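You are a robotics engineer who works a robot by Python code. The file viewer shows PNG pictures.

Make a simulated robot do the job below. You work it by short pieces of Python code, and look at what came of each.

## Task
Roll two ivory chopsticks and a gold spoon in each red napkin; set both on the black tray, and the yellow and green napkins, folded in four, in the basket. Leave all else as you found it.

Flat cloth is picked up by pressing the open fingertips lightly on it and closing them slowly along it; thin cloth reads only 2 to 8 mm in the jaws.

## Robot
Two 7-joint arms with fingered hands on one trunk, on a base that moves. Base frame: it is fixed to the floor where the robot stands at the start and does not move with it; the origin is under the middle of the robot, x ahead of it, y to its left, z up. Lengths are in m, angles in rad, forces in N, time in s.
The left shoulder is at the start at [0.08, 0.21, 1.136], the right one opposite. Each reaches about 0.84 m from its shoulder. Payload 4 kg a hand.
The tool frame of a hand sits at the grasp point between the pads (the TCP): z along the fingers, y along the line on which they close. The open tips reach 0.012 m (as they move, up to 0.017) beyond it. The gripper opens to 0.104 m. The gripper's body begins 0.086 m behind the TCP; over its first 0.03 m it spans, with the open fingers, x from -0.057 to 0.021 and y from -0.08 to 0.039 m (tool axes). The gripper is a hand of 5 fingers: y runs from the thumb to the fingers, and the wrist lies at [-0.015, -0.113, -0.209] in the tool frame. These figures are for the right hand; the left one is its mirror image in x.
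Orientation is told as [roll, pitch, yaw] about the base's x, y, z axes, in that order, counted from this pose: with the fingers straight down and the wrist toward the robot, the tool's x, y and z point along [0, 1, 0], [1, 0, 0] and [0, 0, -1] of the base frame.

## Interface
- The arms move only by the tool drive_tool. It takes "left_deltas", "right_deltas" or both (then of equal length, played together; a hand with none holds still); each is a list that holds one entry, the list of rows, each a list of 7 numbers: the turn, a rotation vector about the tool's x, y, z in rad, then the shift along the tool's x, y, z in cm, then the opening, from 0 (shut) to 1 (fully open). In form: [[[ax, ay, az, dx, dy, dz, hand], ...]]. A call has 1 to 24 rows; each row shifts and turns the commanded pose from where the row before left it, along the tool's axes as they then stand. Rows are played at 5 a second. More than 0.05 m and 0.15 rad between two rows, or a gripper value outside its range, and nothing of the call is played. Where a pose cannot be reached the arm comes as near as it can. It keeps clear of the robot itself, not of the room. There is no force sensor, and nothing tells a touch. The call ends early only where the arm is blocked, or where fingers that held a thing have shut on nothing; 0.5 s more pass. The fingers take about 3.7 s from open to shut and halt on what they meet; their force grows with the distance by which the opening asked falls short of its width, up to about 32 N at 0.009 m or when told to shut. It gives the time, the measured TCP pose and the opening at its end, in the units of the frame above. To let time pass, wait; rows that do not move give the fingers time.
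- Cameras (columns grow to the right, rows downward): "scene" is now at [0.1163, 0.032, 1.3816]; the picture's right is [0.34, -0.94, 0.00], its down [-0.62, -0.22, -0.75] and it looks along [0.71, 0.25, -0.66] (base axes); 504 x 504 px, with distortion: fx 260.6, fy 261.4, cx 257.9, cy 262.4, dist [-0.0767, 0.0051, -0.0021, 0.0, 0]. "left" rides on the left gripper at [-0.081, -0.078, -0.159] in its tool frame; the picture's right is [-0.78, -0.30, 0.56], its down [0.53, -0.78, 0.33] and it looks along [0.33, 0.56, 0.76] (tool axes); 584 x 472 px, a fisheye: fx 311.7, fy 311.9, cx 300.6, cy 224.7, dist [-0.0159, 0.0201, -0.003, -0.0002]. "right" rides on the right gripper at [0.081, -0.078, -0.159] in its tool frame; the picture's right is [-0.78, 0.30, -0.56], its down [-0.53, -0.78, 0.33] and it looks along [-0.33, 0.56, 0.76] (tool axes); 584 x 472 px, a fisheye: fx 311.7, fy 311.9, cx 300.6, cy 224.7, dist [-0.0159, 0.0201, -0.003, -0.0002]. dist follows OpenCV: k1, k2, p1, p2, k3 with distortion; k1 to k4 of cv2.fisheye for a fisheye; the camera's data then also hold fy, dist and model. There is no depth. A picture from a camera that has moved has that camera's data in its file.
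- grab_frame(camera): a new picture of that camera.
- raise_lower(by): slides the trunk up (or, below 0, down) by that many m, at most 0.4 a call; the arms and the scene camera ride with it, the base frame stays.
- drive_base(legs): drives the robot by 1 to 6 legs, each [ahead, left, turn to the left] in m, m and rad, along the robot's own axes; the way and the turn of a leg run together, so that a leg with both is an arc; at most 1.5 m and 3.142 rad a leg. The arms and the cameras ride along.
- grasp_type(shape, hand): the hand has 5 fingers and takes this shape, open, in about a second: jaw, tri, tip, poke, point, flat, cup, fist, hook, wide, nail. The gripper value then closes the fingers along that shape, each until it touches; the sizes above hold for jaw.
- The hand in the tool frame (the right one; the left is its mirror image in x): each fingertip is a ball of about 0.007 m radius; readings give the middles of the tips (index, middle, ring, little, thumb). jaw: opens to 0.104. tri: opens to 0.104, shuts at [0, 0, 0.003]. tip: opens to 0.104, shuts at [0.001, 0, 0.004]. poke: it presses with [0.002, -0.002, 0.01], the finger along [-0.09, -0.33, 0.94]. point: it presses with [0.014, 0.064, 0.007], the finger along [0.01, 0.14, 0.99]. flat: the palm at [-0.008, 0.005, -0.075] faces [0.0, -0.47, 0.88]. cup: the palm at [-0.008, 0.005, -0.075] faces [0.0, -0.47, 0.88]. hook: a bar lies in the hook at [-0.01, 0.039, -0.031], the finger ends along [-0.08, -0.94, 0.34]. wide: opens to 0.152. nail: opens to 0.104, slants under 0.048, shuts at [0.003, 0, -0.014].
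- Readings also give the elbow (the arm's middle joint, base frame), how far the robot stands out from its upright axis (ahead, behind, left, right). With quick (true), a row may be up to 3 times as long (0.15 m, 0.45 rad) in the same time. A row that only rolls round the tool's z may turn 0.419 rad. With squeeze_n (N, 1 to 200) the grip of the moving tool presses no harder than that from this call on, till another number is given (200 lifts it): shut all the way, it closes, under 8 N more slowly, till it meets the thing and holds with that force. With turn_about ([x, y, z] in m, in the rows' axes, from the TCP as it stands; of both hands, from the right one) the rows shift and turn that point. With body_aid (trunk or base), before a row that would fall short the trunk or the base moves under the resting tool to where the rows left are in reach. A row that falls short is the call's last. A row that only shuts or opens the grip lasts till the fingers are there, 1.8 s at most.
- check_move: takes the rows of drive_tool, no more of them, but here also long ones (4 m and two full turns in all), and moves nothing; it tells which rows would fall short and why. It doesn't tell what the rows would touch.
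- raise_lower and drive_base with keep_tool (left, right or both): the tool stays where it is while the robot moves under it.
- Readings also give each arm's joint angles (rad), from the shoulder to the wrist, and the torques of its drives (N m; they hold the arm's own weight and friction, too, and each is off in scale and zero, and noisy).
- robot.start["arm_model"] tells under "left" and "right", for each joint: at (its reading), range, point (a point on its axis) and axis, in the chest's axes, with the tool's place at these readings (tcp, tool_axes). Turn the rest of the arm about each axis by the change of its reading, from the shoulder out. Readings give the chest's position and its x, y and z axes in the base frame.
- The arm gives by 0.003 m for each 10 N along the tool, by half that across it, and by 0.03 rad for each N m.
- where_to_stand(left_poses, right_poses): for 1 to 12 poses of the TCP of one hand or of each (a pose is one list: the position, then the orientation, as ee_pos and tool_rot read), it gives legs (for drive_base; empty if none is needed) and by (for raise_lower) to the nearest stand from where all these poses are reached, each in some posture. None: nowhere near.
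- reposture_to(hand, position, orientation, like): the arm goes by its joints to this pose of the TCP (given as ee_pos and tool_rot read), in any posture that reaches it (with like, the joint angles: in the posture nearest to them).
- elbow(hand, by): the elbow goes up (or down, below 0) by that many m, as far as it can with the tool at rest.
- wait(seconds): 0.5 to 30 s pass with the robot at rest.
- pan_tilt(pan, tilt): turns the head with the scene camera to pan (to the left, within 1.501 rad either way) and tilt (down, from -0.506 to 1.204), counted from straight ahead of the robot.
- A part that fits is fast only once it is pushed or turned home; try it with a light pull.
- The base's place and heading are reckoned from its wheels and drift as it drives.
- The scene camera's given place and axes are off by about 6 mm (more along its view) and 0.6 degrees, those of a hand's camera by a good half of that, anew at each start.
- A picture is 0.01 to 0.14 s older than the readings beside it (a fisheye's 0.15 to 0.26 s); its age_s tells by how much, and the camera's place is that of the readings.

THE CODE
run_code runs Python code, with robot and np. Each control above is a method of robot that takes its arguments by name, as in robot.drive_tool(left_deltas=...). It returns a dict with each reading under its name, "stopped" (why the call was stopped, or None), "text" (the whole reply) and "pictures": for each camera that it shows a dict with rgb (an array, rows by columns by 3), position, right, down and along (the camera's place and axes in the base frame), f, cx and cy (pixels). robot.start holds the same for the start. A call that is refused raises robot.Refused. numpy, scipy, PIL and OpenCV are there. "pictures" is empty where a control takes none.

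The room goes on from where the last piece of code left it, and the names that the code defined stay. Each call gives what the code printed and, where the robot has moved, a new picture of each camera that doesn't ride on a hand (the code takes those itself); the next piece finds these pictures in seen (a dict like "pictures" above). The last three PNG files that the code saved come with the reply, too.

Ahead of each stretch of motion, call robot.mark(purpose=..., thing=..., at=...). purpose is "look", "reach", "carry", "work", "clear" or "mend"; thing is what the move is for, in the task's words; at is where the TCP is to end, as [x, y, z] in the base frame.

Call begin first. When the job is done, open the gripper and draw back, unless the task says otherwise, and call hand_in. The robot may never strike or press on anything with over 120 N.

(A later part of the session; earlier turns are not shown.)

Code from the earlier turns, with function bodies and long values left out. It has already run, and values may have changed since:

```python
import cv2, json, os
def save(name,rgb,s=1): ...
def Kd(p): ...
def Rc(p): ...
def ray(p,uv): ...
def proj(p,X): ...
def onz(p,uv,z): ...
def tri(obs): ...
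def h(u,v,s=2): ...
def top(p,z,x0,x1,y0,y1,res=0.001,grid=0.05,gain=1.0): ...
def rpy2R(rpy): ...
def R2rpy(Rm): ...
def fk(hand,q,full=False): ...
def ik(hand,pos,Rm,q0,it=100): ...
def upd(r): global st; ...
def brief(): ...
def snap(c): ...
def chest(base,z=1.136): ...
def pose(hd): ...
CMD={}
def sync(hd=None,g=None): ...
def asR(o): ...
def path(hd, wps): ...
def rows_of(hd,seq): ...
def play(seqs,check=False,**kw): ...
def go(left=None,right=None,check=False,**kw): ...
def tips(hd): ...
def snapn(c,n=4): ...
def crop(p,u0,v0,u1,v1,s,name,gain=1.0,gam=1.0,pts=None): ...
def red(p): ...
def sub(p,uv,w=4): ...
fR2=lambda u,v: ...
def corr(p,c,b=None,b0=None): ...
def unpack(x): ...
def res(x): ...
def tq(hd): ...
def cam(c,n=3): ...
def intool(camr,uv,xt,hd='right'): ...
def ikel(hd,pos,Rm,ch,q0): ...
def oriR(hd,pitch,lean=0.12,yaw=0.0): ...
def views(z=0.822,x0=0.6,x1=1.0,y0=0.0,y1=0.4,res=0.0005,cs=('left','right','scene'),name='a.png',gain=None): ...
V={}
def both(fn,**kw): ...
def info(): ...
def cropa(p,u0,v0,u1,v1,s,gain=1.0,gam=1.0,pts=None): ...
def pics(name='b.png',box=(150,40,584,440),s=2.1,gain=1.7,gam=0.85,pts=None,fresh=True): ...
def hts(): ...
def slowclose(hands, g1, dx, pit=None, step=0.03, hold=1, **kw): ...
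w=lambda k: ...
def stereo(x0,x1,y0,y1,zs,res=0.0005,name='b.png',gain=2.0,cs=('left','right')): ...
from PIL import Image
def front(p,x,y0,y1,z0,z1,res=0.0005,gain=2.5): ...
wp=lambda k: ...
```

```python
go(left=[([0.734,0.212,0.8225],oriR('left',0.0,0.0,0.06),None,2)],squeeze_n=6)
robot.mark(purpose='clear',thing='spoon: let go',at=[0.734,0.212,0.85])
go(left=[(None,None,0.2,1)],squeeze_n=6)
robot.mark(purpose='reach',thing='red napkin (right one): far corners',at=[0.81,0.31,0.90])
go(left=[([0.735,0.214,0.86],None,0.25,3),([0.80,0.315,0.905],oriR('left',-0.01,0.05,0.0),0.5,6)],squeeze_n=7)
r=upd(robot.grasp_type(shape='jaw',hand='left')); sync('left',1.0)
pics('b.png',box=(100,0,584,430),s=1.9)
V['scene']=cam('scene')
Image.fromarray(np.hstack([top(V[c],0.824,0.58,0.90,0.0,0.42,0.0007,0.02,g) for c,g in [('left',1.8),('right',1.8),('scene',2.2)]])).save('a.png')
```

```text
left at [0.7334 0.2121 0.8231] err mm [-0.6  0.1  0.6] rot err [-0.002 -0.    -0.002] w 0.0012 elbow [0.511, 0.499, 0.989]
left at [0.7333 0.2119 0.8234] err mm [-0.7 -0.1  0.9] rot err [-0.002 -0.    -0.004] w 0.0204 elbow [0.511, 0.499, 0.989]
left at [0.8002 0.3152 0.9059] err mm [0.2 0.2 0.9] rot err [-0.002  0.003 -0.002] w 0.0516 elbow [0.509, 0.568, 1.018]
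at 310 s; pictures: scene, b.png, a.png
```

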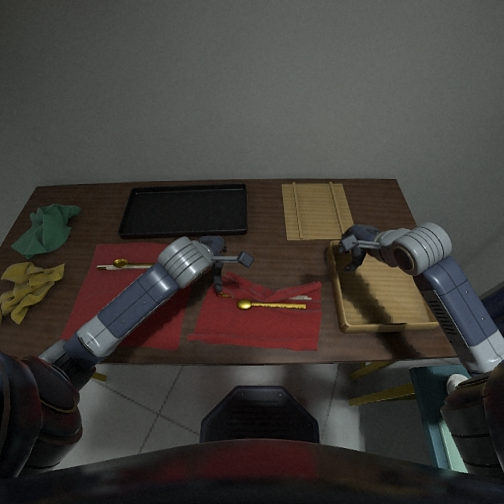

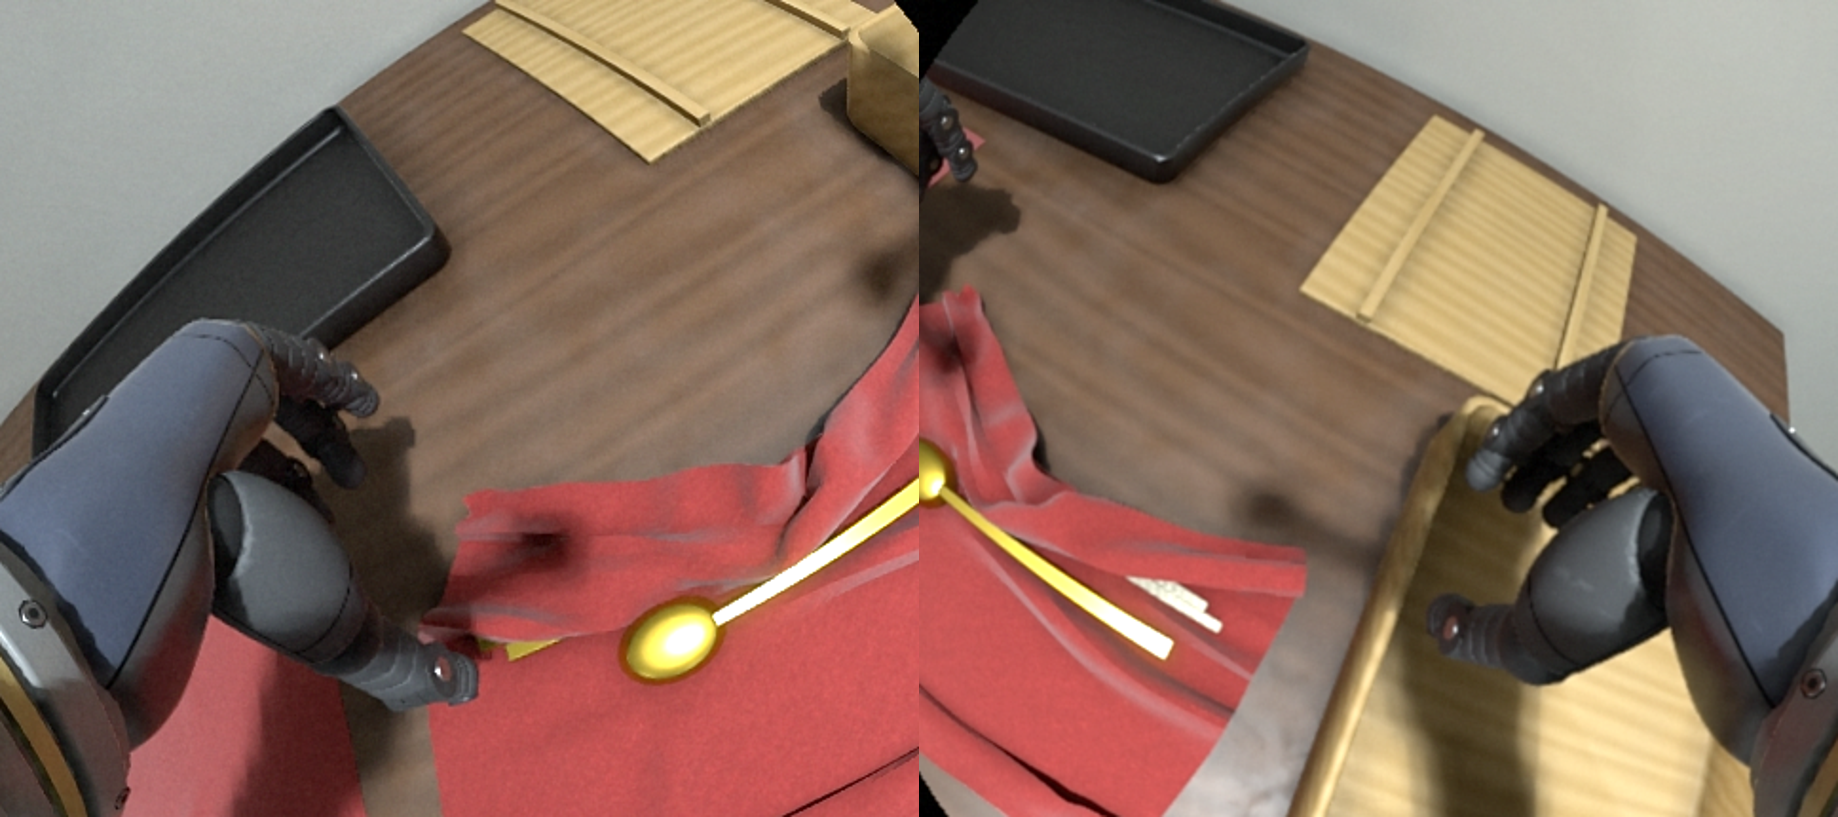

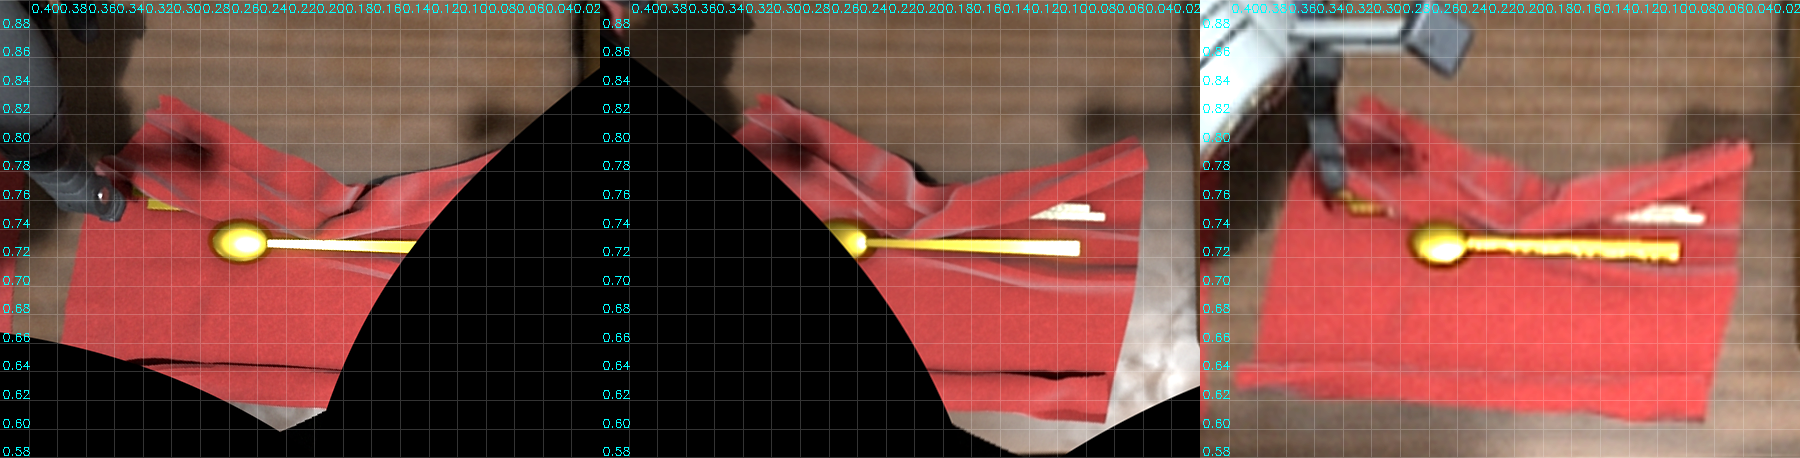

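```python
def half(g): return 0.007+0.052*g
def tcp_f(hd,pf,Rm,g):   # TCP for the middle between index and middle fingertips at pf
    s=1 if hd=='right' else -1
    return np.array(pf)-Rm@np.array([-0.0025*s,half(g),0.004])
def tcp_t(hd,pt,Rm,g):
    return np.array(pt)-Rm@np.array([0.0,-half(g)-0.001,0.0025])
Ra=oriR('left',0.25,0.05,-0.4); Rb=oriR('left',0.22,0.05,-0.12)
g=0.48
robot.mark(purpose='reach',thing='red napkin (right one): far left corner',at=[0.79,0.305,0.838])
go(left=[(tcp_f('left',[0.814,0.294,0.85],Ra,g),Ra,g,8),(tcp_f('left',[0.814,0.294,0.8255],Ra,g),Ra,g,4)],
   right=[([0.79,0.06,0.92],oriR('right',-0.01,0.08,0.1),0.3,6),([0.787,0.082,0.865],oriR('right',-0.01,0.04,0.19),0.3,6)],squeeze_n=7)
hts()
robot.mark(purpose='work',thing='red napkin (right one): smooth the far edge',at=[0.825,0.325,0.838])
go(left=[(tcp_f('left',[0.855,0.322,0.8255],Rb,g),Rb,g,7)],squeeze_n=7)
hts()
pics('b.png',box=(100,0,584,430),s=1.9)
Image.fromarray(np.hstack([top(V[c],0.824,0.68,0.90,0.02,0.38,0.0004,0.02,1.8) for c in ['left','right']])).save('a.png')
```

```text
left at [0.7861 0.3037 0.8397] err mm [0.6 0.2 2.3] rot err [-0.002 -0.007 -0.   ] w 0.0486 elbow [0.543, 0.577, 1.038]
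right at [0.7868 0.0819 0.8655] err mm [-0.2 -0.1  0.5] rot err [ 0.004  0.002 -0.003] w 0.0327 elbow [0.466, -0.171, 1.022]
left pitch 0.243 tip z [0.8289 0.8279 0.8305 0.8452] x [0.8109 0.8169 0.8265 0.7566]
right pitch -0.009 tip z [0.8613 0.8619 0.8642 0.8616] x [0.8082 0.8122 0.815  0.7635]
tilt [0.0015, -0.0003, 1.0]
left at [0.825  0.3233 0.8388] err mm [ 0.3 -0.   2.3] rot err [-0.003 -0.007 -0.002] w 0.0504 elbow [0.546, 0.565, 1.032]
left pitch 0.213 tip z [0.8291 0.8279 0.8305 0.8433] x [0.8556 0.8561 0.8602 0.793 ]
right pitch -0.01 tip z [0.8608 0.8615 0.8637 0.861 ] x [0.808  0.812  0.8148 0.7633]
tilt [0.0014, -0.0004, 1.0]
at 315 s; pictures: scene, b.png, a.png
```

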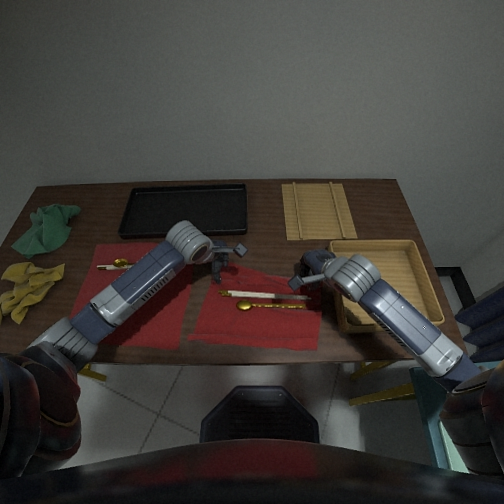

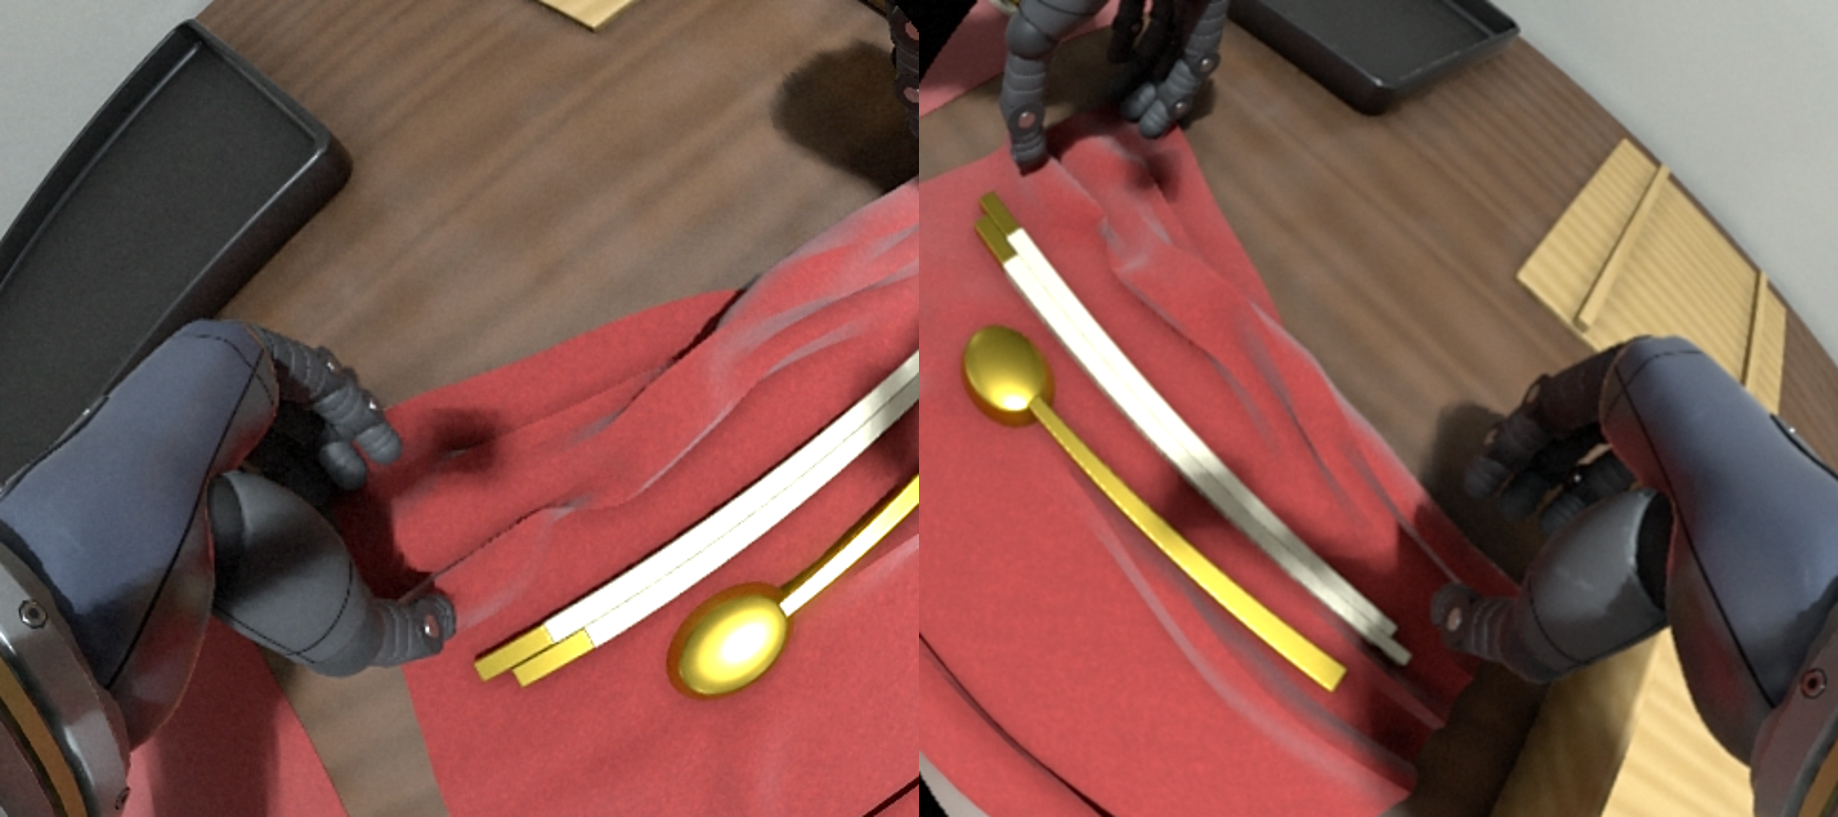

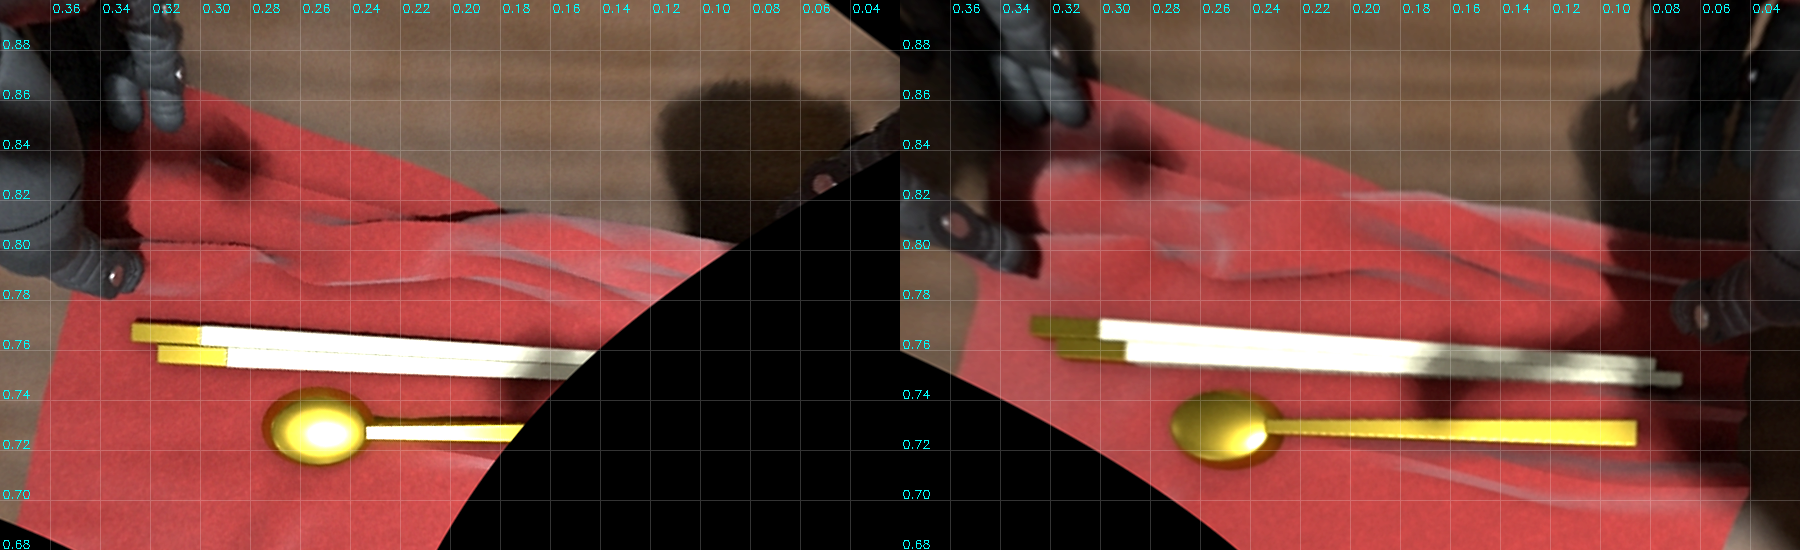

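```python
V['right']=cam('right',8); V['scene']=cam('scene',6)
Image.fromarray(np.hstack([cropa(V['right'],180,200,340,380,5.5,4.0,0.75,None),top(V['right'],0.826,0.70,0.848,0.01,0.15,0.00015,0.02,4.0)[:990][:986].repeat(1,0) if False else cv2.resize(top(V['right'],0.826,0.70,0.85,0.01,0.15,0.00015,0.02,4.0),(924,990))])).save('b.png')
```

```text
at 315 s; pictures: b.png
```

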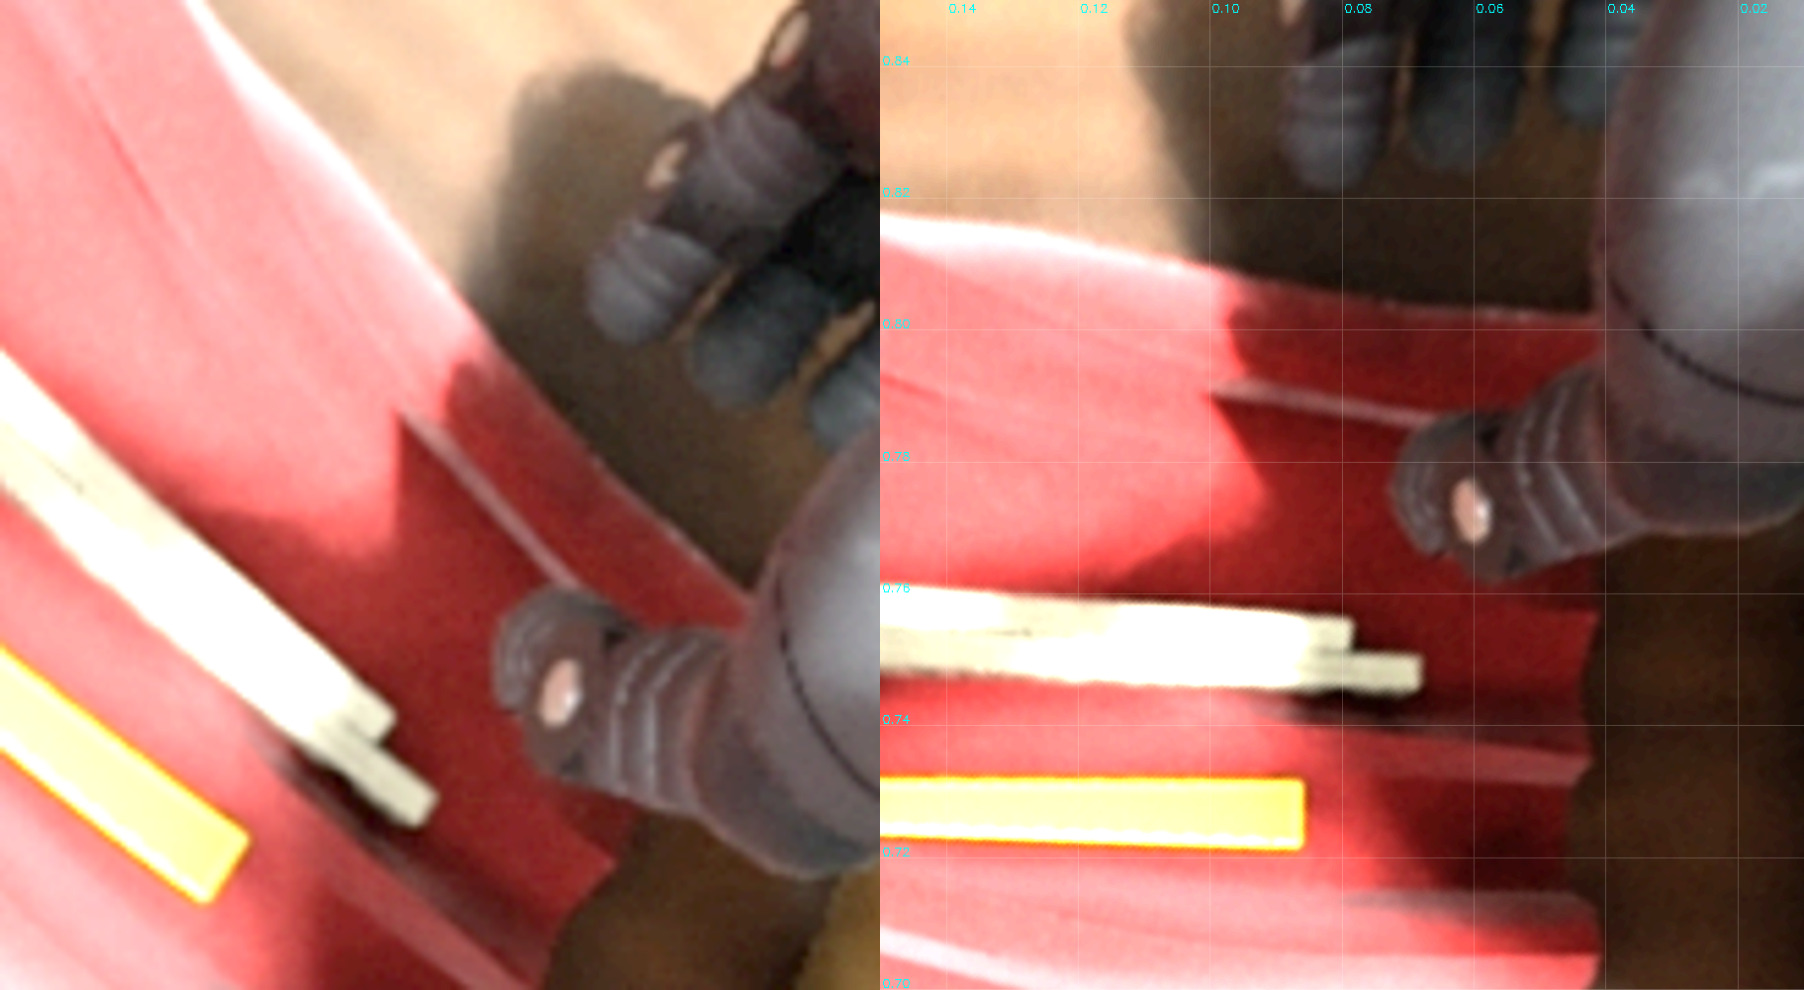

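```python
robot.mark(purpose='reach',thing='red napkin (right one): pinch both far corners',at=[0.805,0.2,0.8285])
Rl=oriR('left',-0.01,0.05,-0.12); Rr=oriR('right',-0.01,0.04,-0.03)
pl=tcp_f('left',[0.855,0.322,0.8255],Rl,0.48); pl[2]=0.8285
pr=tcp_t('right',[0.7665,0.082,0.8255],Rr,0.34); pr[2]=0.8285
print(pl,pr)
go(left=[(pl,Rl,0.48,6)],right=[([pr[0],pr[1],0.843],Rr,0.34,3),(pr,Rr,0.34,3)],squeeze_n=7)
hts()
slowclose(['left','right'],0.13,{'left':[-0.005,0,0],'right':[-0.004,0,0]},step=0.05,hold=1,squeeze_n=7)
both(lambda k:[(None,None,0.0,1)],squeeze_n=7)
hts()
pics('b.png',box=(100,0,584,430),s=1.9)
```

```text
[0.823  0.3236 0.8285] [0.7921 0.0811 0.8285]
left at [0.8229 0.3244 0.8328] err mm [-0.1  0.8  4.3] rot err [ 0.002 -0.004 -0.002] w 0.0498 elbow [0.49, 0.566, 1.011]
right at [0.7912 0.0816 0.8322] err mm [-0.9  0.5  3.7] rot err [ 0.002 -0.002 -0.005] w 0.0351 elbow [0.452, -0.137, 0.999]
left pitch -0.014 tip z [0.8298 0.8291 0.832  0.8289] x [0.8543 0.8562 0.8592 0.7917]
right pitch -0.012 tip z [0.8297 0.8276 0.832  0.8286] x [0.8171 0.8156 0.8152 0.7664]
tilt [0.0001, 0.0001, 1.0]
left at [0.8192 0.3245 0.8308] err mm [1.2 0.9 2.3] rot err [ 0.004 -0.01  -0.002] w 0.021 elbow [0.484, 0.566, 1.009]
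right at [0.7891 0.0818 0.8307] err mm [1.  0.7 2.2] rot err [-0.    -0.007 -0.005] w 0.0132 elbow [0.449, -0.138, 0.999]
left at [0.8192 0.3245 0.8308] err mm [1.2 0.9 2.3] rot err [ 0.004 -0.008 -0.002] w 0.0141 elbow [0.484, 0.566, 1.009]
right at [0.789  0.0818 0.8306] err mm [0.9 0.7 2.1] rot err [-0.    -0.007 -0.005] w 0.0099 elbow [0.449, -0.138, 0.999]
left pitch -0.017 tip z [0.8286 0.8282 0.8294 0.8298] x [0.8306 0.8337 0.834  0.814 ]
right pitch -0.017 tip z [0.8281 0.8275 0.8295 0.83  ] x [0.7982 0.7995 0.7964 0.7848]
tilt [0.0014, 0.0, 1.0]
at 322 s; pictures: scene, b.png
```

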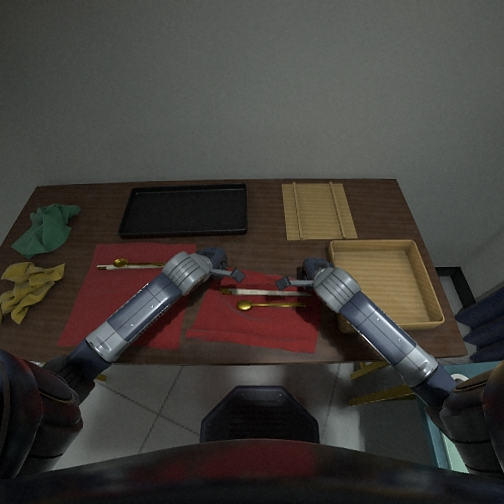

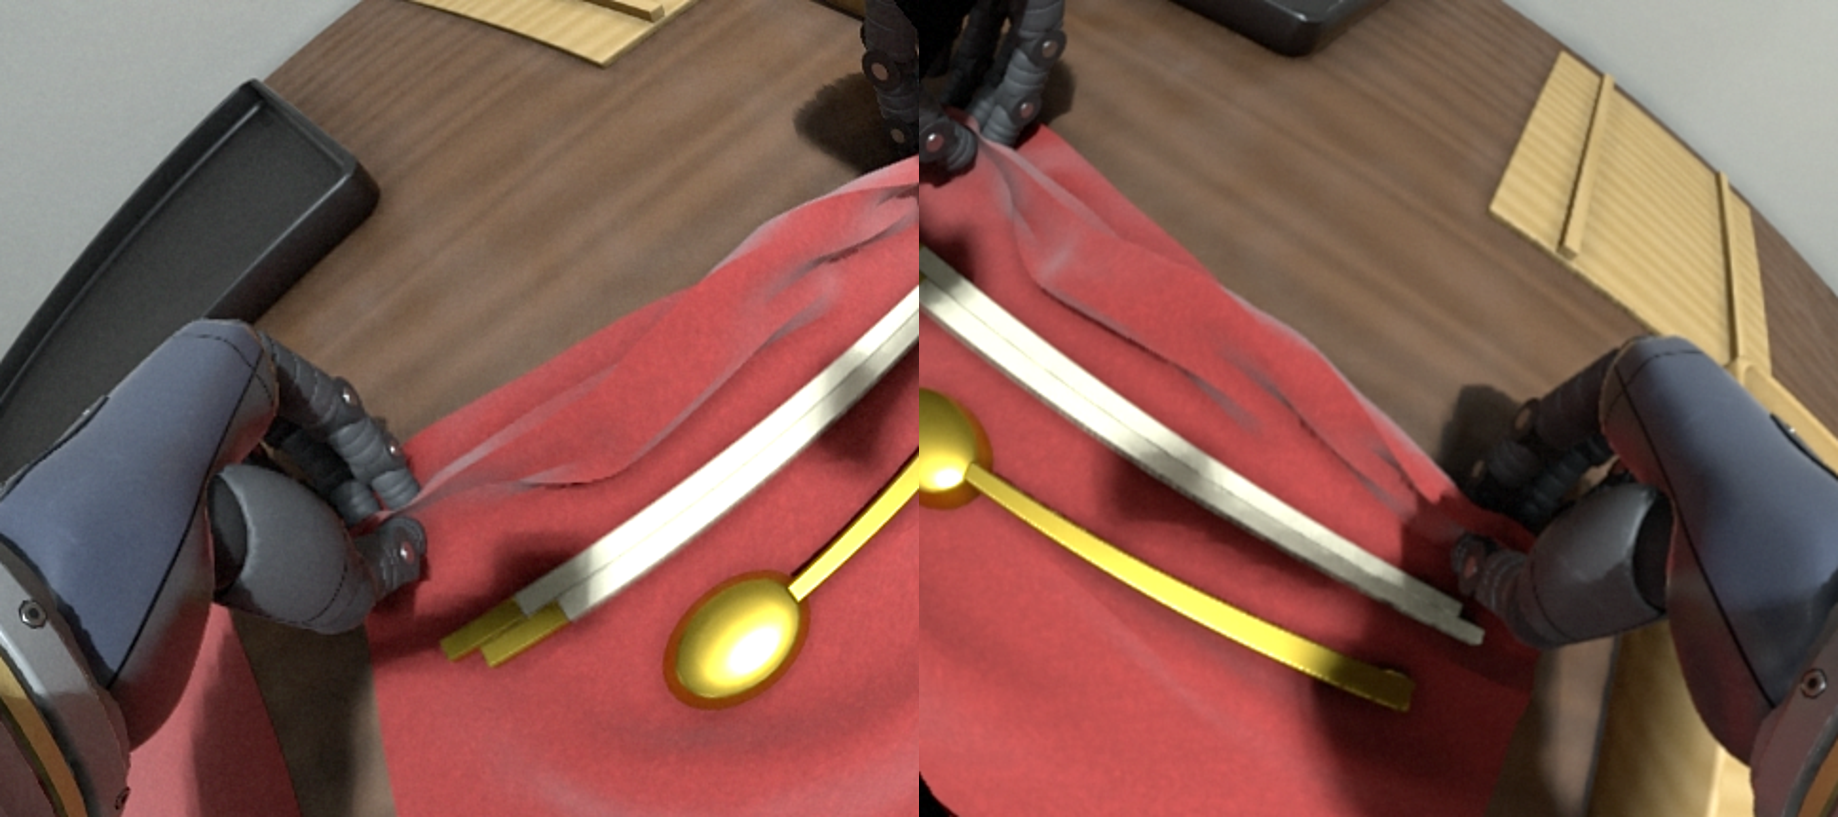

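```python
robot.mark(purpose='work',thing='red napkin (right one): draw it into place',at=[0.845,0.215,0.842])
pl=CMD['left'][0].copy(); pr=CMD['right'][0].copy()
go(left=[(pl+[-0.002,0,0.009],None,None,3),(pl+[-0.002,0,0.011],None,None,2),(pl+[0.032,0.016,0.013],oriR('left',-0.01,0.05,-0.05),None,6)],
   right=[(pr+[-0.002,0,0.009],None,None,3),(pr+[-0.002,0,0.011],None,None,2),(pr+[0.045,0.012,0.013],None,None,6)],squeeze_n=7)
pics('b.png',box=(100,0,584,430),s=1.9)
V['scene']=cam('scene')
Image.fromarray(np.hstack([top(V[c],0.824,0.60,0.90,0.0,0.42,0.0007,0.05,g) for c,g in [('left',1.8),('right',1.8),('scene',2.2)]])).save('a.png')
```

```text
left at [0.85   0.3401 0.8409] err mm [ 0.   0.5 -0.6] rot err [ 0.003 -0.    -0.002] w 0.012 elbow [0.506, 0.564, 1.015]
right at [0.8335 0.0935 0.8418] err mm [0.4 0.4 0.3] rot err [-0.    -0.002 -0.005] w 0.0084 elbow [0.495, -0.125, 1.001]
at 325 s; pictures: scene, b.png, a.png
```

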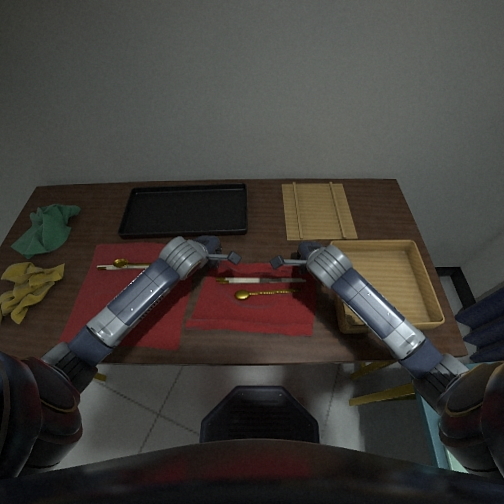

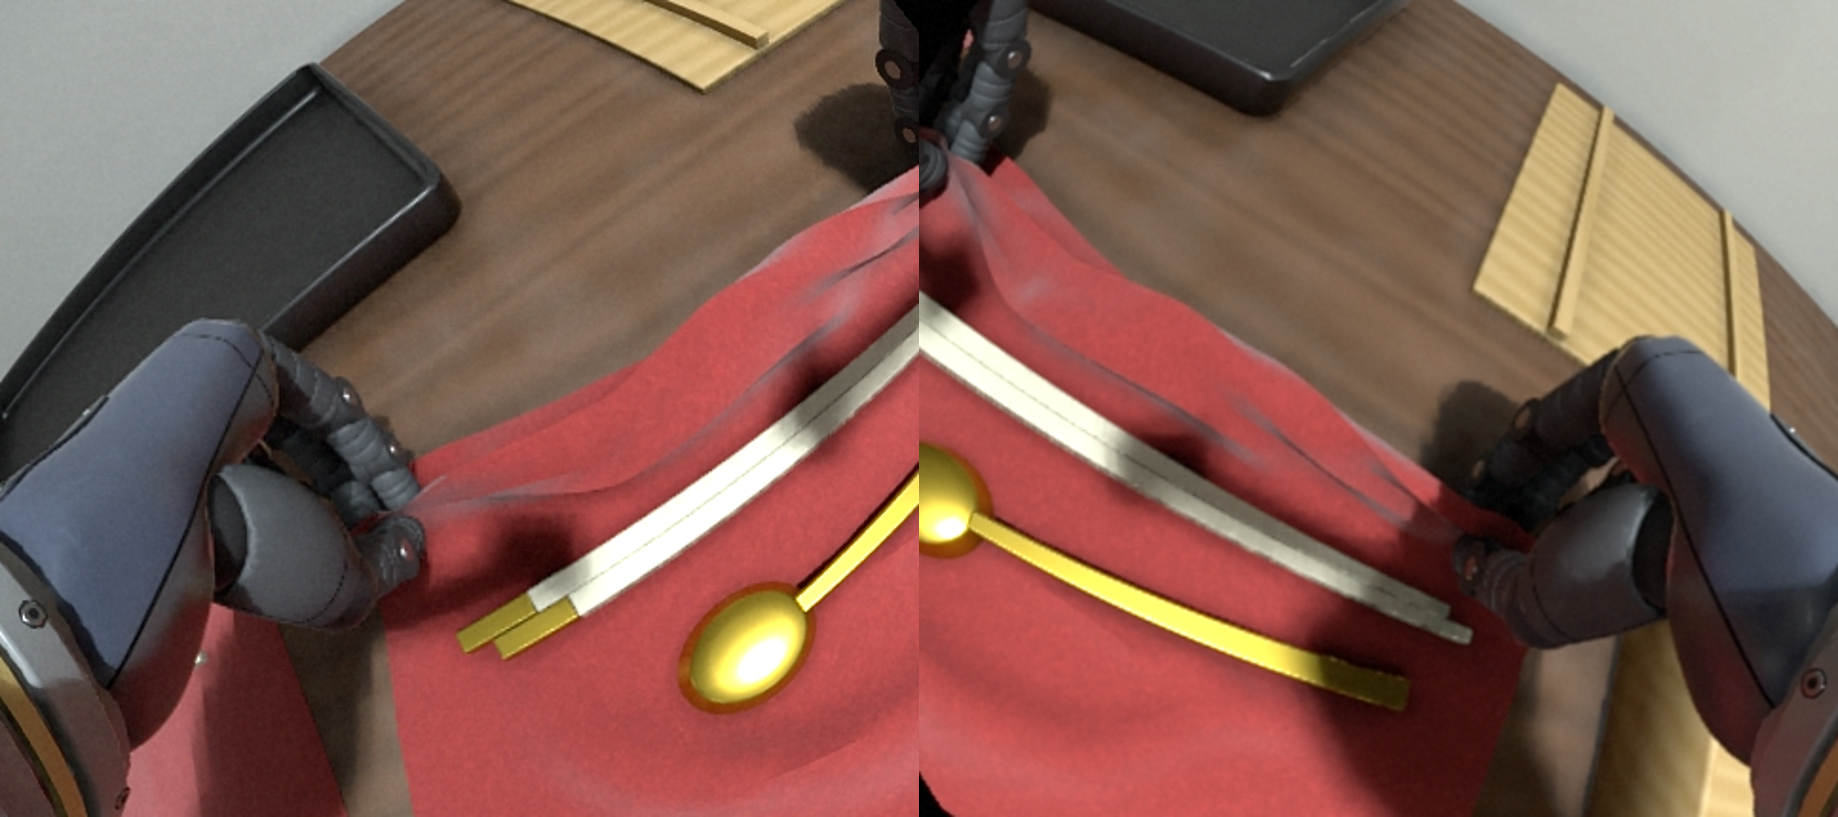

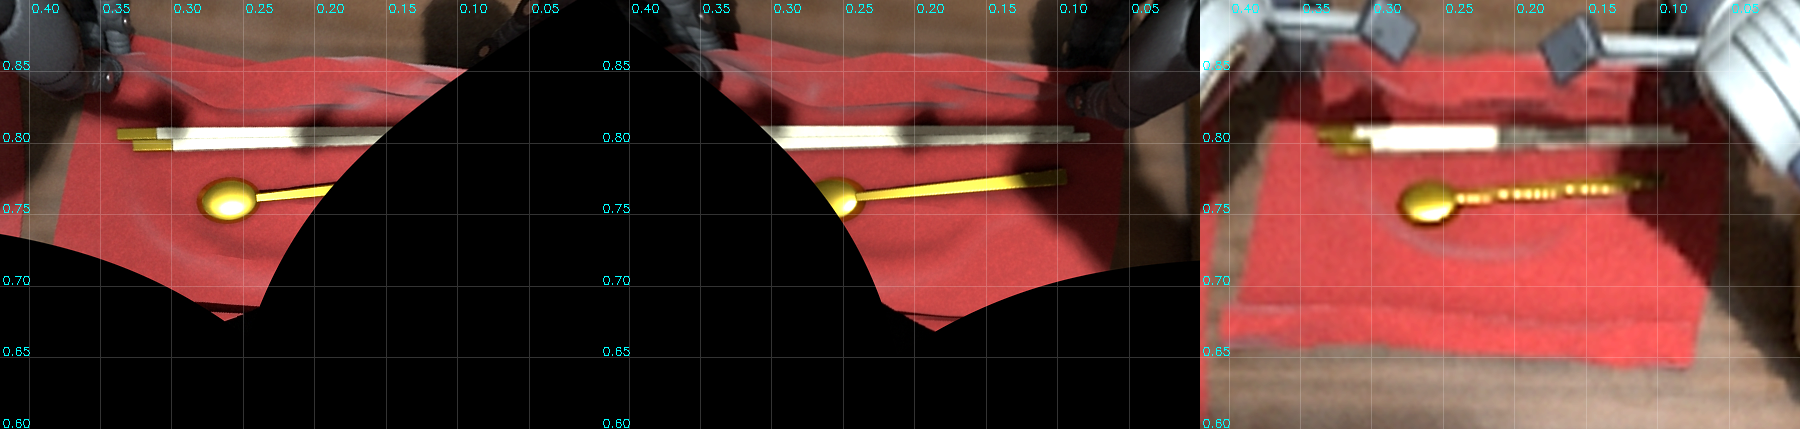

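```python
robot.mark(purpose='work',thing='red napkin (right one): fold the far edge over the cutlery',at=[0.745,0.215,0.847])
go(left=[([0.83,0.343,0.862],None,None,3),([0.79,0.345,0.878],oriR('left',-0.08,0.05,-0.02),None,4),([0.755,0.346,0.866],None,None,3),([0.737,0.346,0.85],oriR('left',-0.25,0.05,0.0),None,3)],
   right=[([0.82,0.092,0.853],None,None,3),([0.79,0.091,0.866],oriR('right',-0.08,0.04,-0.02),None,4),([0.763,0.091,0.859],None,None,3),([0.747,0.091,0.848],oriR('right',-0.25,0.04,0.0),None,3)],squeeze_n=7)
pics('b.png',box=(100,0,584,430),s=1.9)
V['scene']=cam('scene')
Image.fromarray(np.hstack([top(V[c],0.83,0.60,0.90,0.0,0.42,0.0007,0.05,g) for c,g in [('left',1.8),('right',1.8),('scene',2.2)]])).save('a.png')
```

```text
left at [0.7371 0.3469 0.8493] err mm [ 0.1  0.9 -0.7] rot err [ 0.005 -0.001 -0.002] w 0.012 elbow [0.406, 0.62, 1.042]
right at [0.7469 0.0912 0.848 ] err mm [-0.1  0.2  0. ] rot err [-0.002  0.002  0.002] w 0.0084 elbow [0.427, -0.189, 1.032]
at 328 s; pictures: scene, b.png, a.png
```

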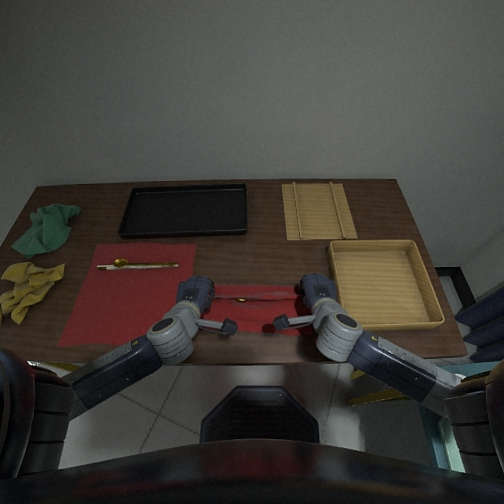

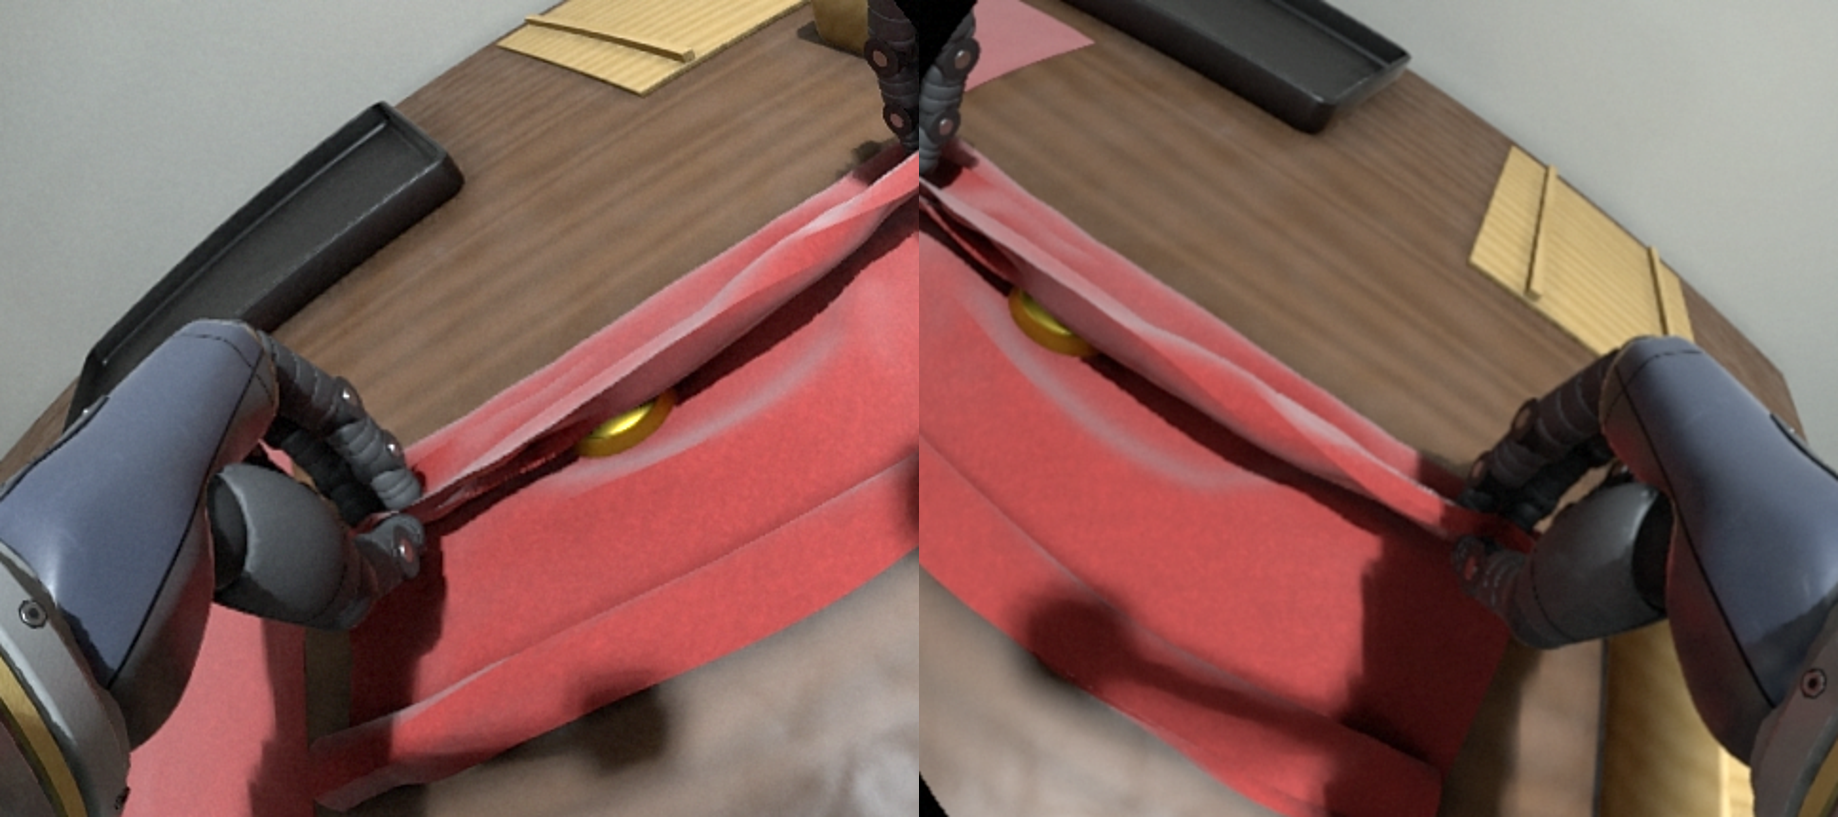

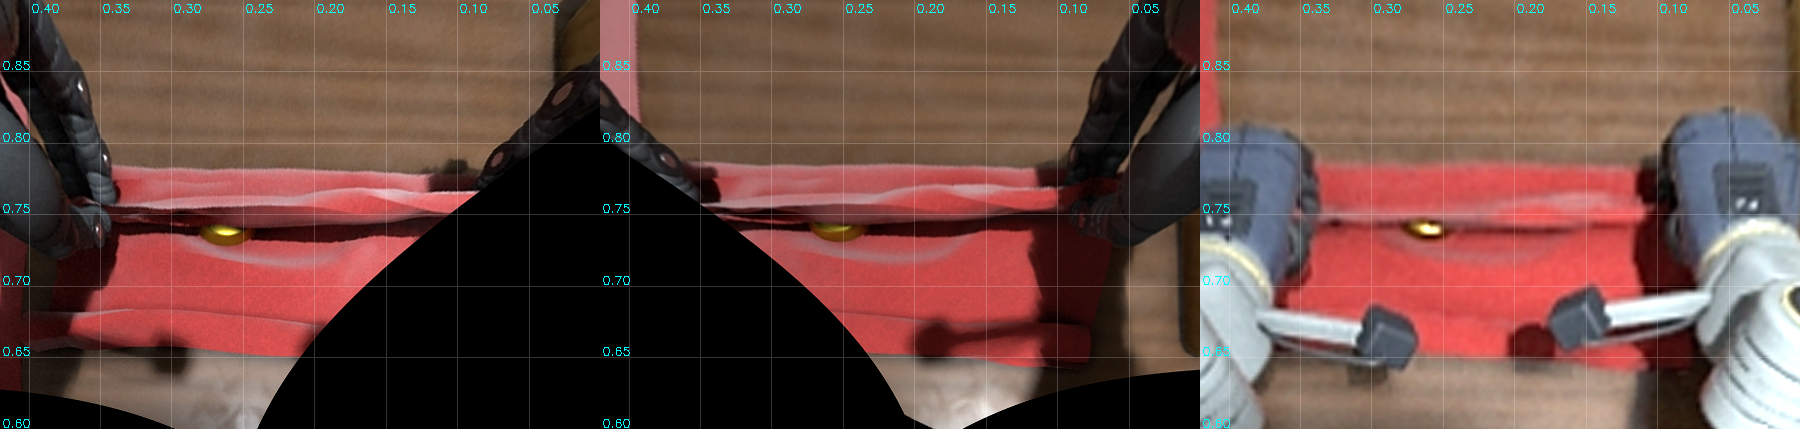

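```python
go(left=[([0.727,0.346,0.84],oriR('left',-0.3,0.05,0.0),None,3)],right=[([0.735,0.091,0.84],oriR('right',-0.3,0.04,0.0),None,3)],squeeze_n=7)
robot.mark(purpose='clear',thing='red napkin (right one): let go of the flap',at=[0.725,0.22,0.87])
go(left=[([0.722,0.346,0.841],None,0.28,3)],right=[([0.73,0.091,0.841],None,0.25,3)],squeeze_n=7)
robot.mark(purpose='reach',thing='red napkin (right one): near hem',at=[0.685,0.235,0.865])
YY={'left':0.35,'right':0.118}
go(left=[([0.715,0.347,0.868],oriR('left',-0.25,0.05,0.0),0.3,3),([0.69,YY['left'],0.868],oriR('left',-0.01,0.05,-0.05),0.3,4)],
   right=[([0.723,0.094,0.868],oriR('right',-0.25,0.04,0.0),0.3,3),([0.678,YY['right'],0.868],oriR('right',-0.01,0.05,-0.05),0.3,4)],squeeze_n=7)
pics('b.png',box=(100,0,584,430),s=1.9)
V['scene']=cam('scene')
Image.fromarray(np.vstack([top(V[c],0.824,0.61,0.81,0.02,0.44,0.0003,0.02,g) for c,g in [('left',2.0),('right',2.0)]])).save('a.png')
```

```text
left at [0.7273 0.3464 0.8396] err mm [ 0.3  0.4 -0.4] rot err [-0.001 -0.    -0.   ] w 0.012 elbow [0.435, 0.641, 1.062]
right at [0.7352 0.0916 0.8394] err mm [ 0.2  0.6 -0.6] rot err [ 0.    -0.004 -0.   ] w 0.0084 elbow [0.433, -0.2, 1.042]
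left at [0.7217 0.3469 0.8407] err mm [-0.3  0.9 -0.3] rot err [-0.001 -0.    -0.   ] w 0.0264 elbow [0.479, 0.654, 1.084]
right at [0.7299 0.0906 0.8414] err mm [-0.1 -0.4  0.4] rot err [ 0.    -0.004 -0.   ] w 0.0237 elbow [0.432, -0.203, 1.043]
left at [0.6898 0.3505 0.8678] err mm [-0.2  0.5 -0.2] rot err [-0.002 -0.004 -0.002] w 0.0303 elbow [0.499, 0.67, 1.115]
right at [0.6771 0.1184 0.8676] err mm [-0.9  0.4 -0.4] rot err [0.001 0.003 0.001] w 0.0297 elbow [0.439, -0.171, 1.018]
at 332 s; pictures: scene, b.png, a.png
```

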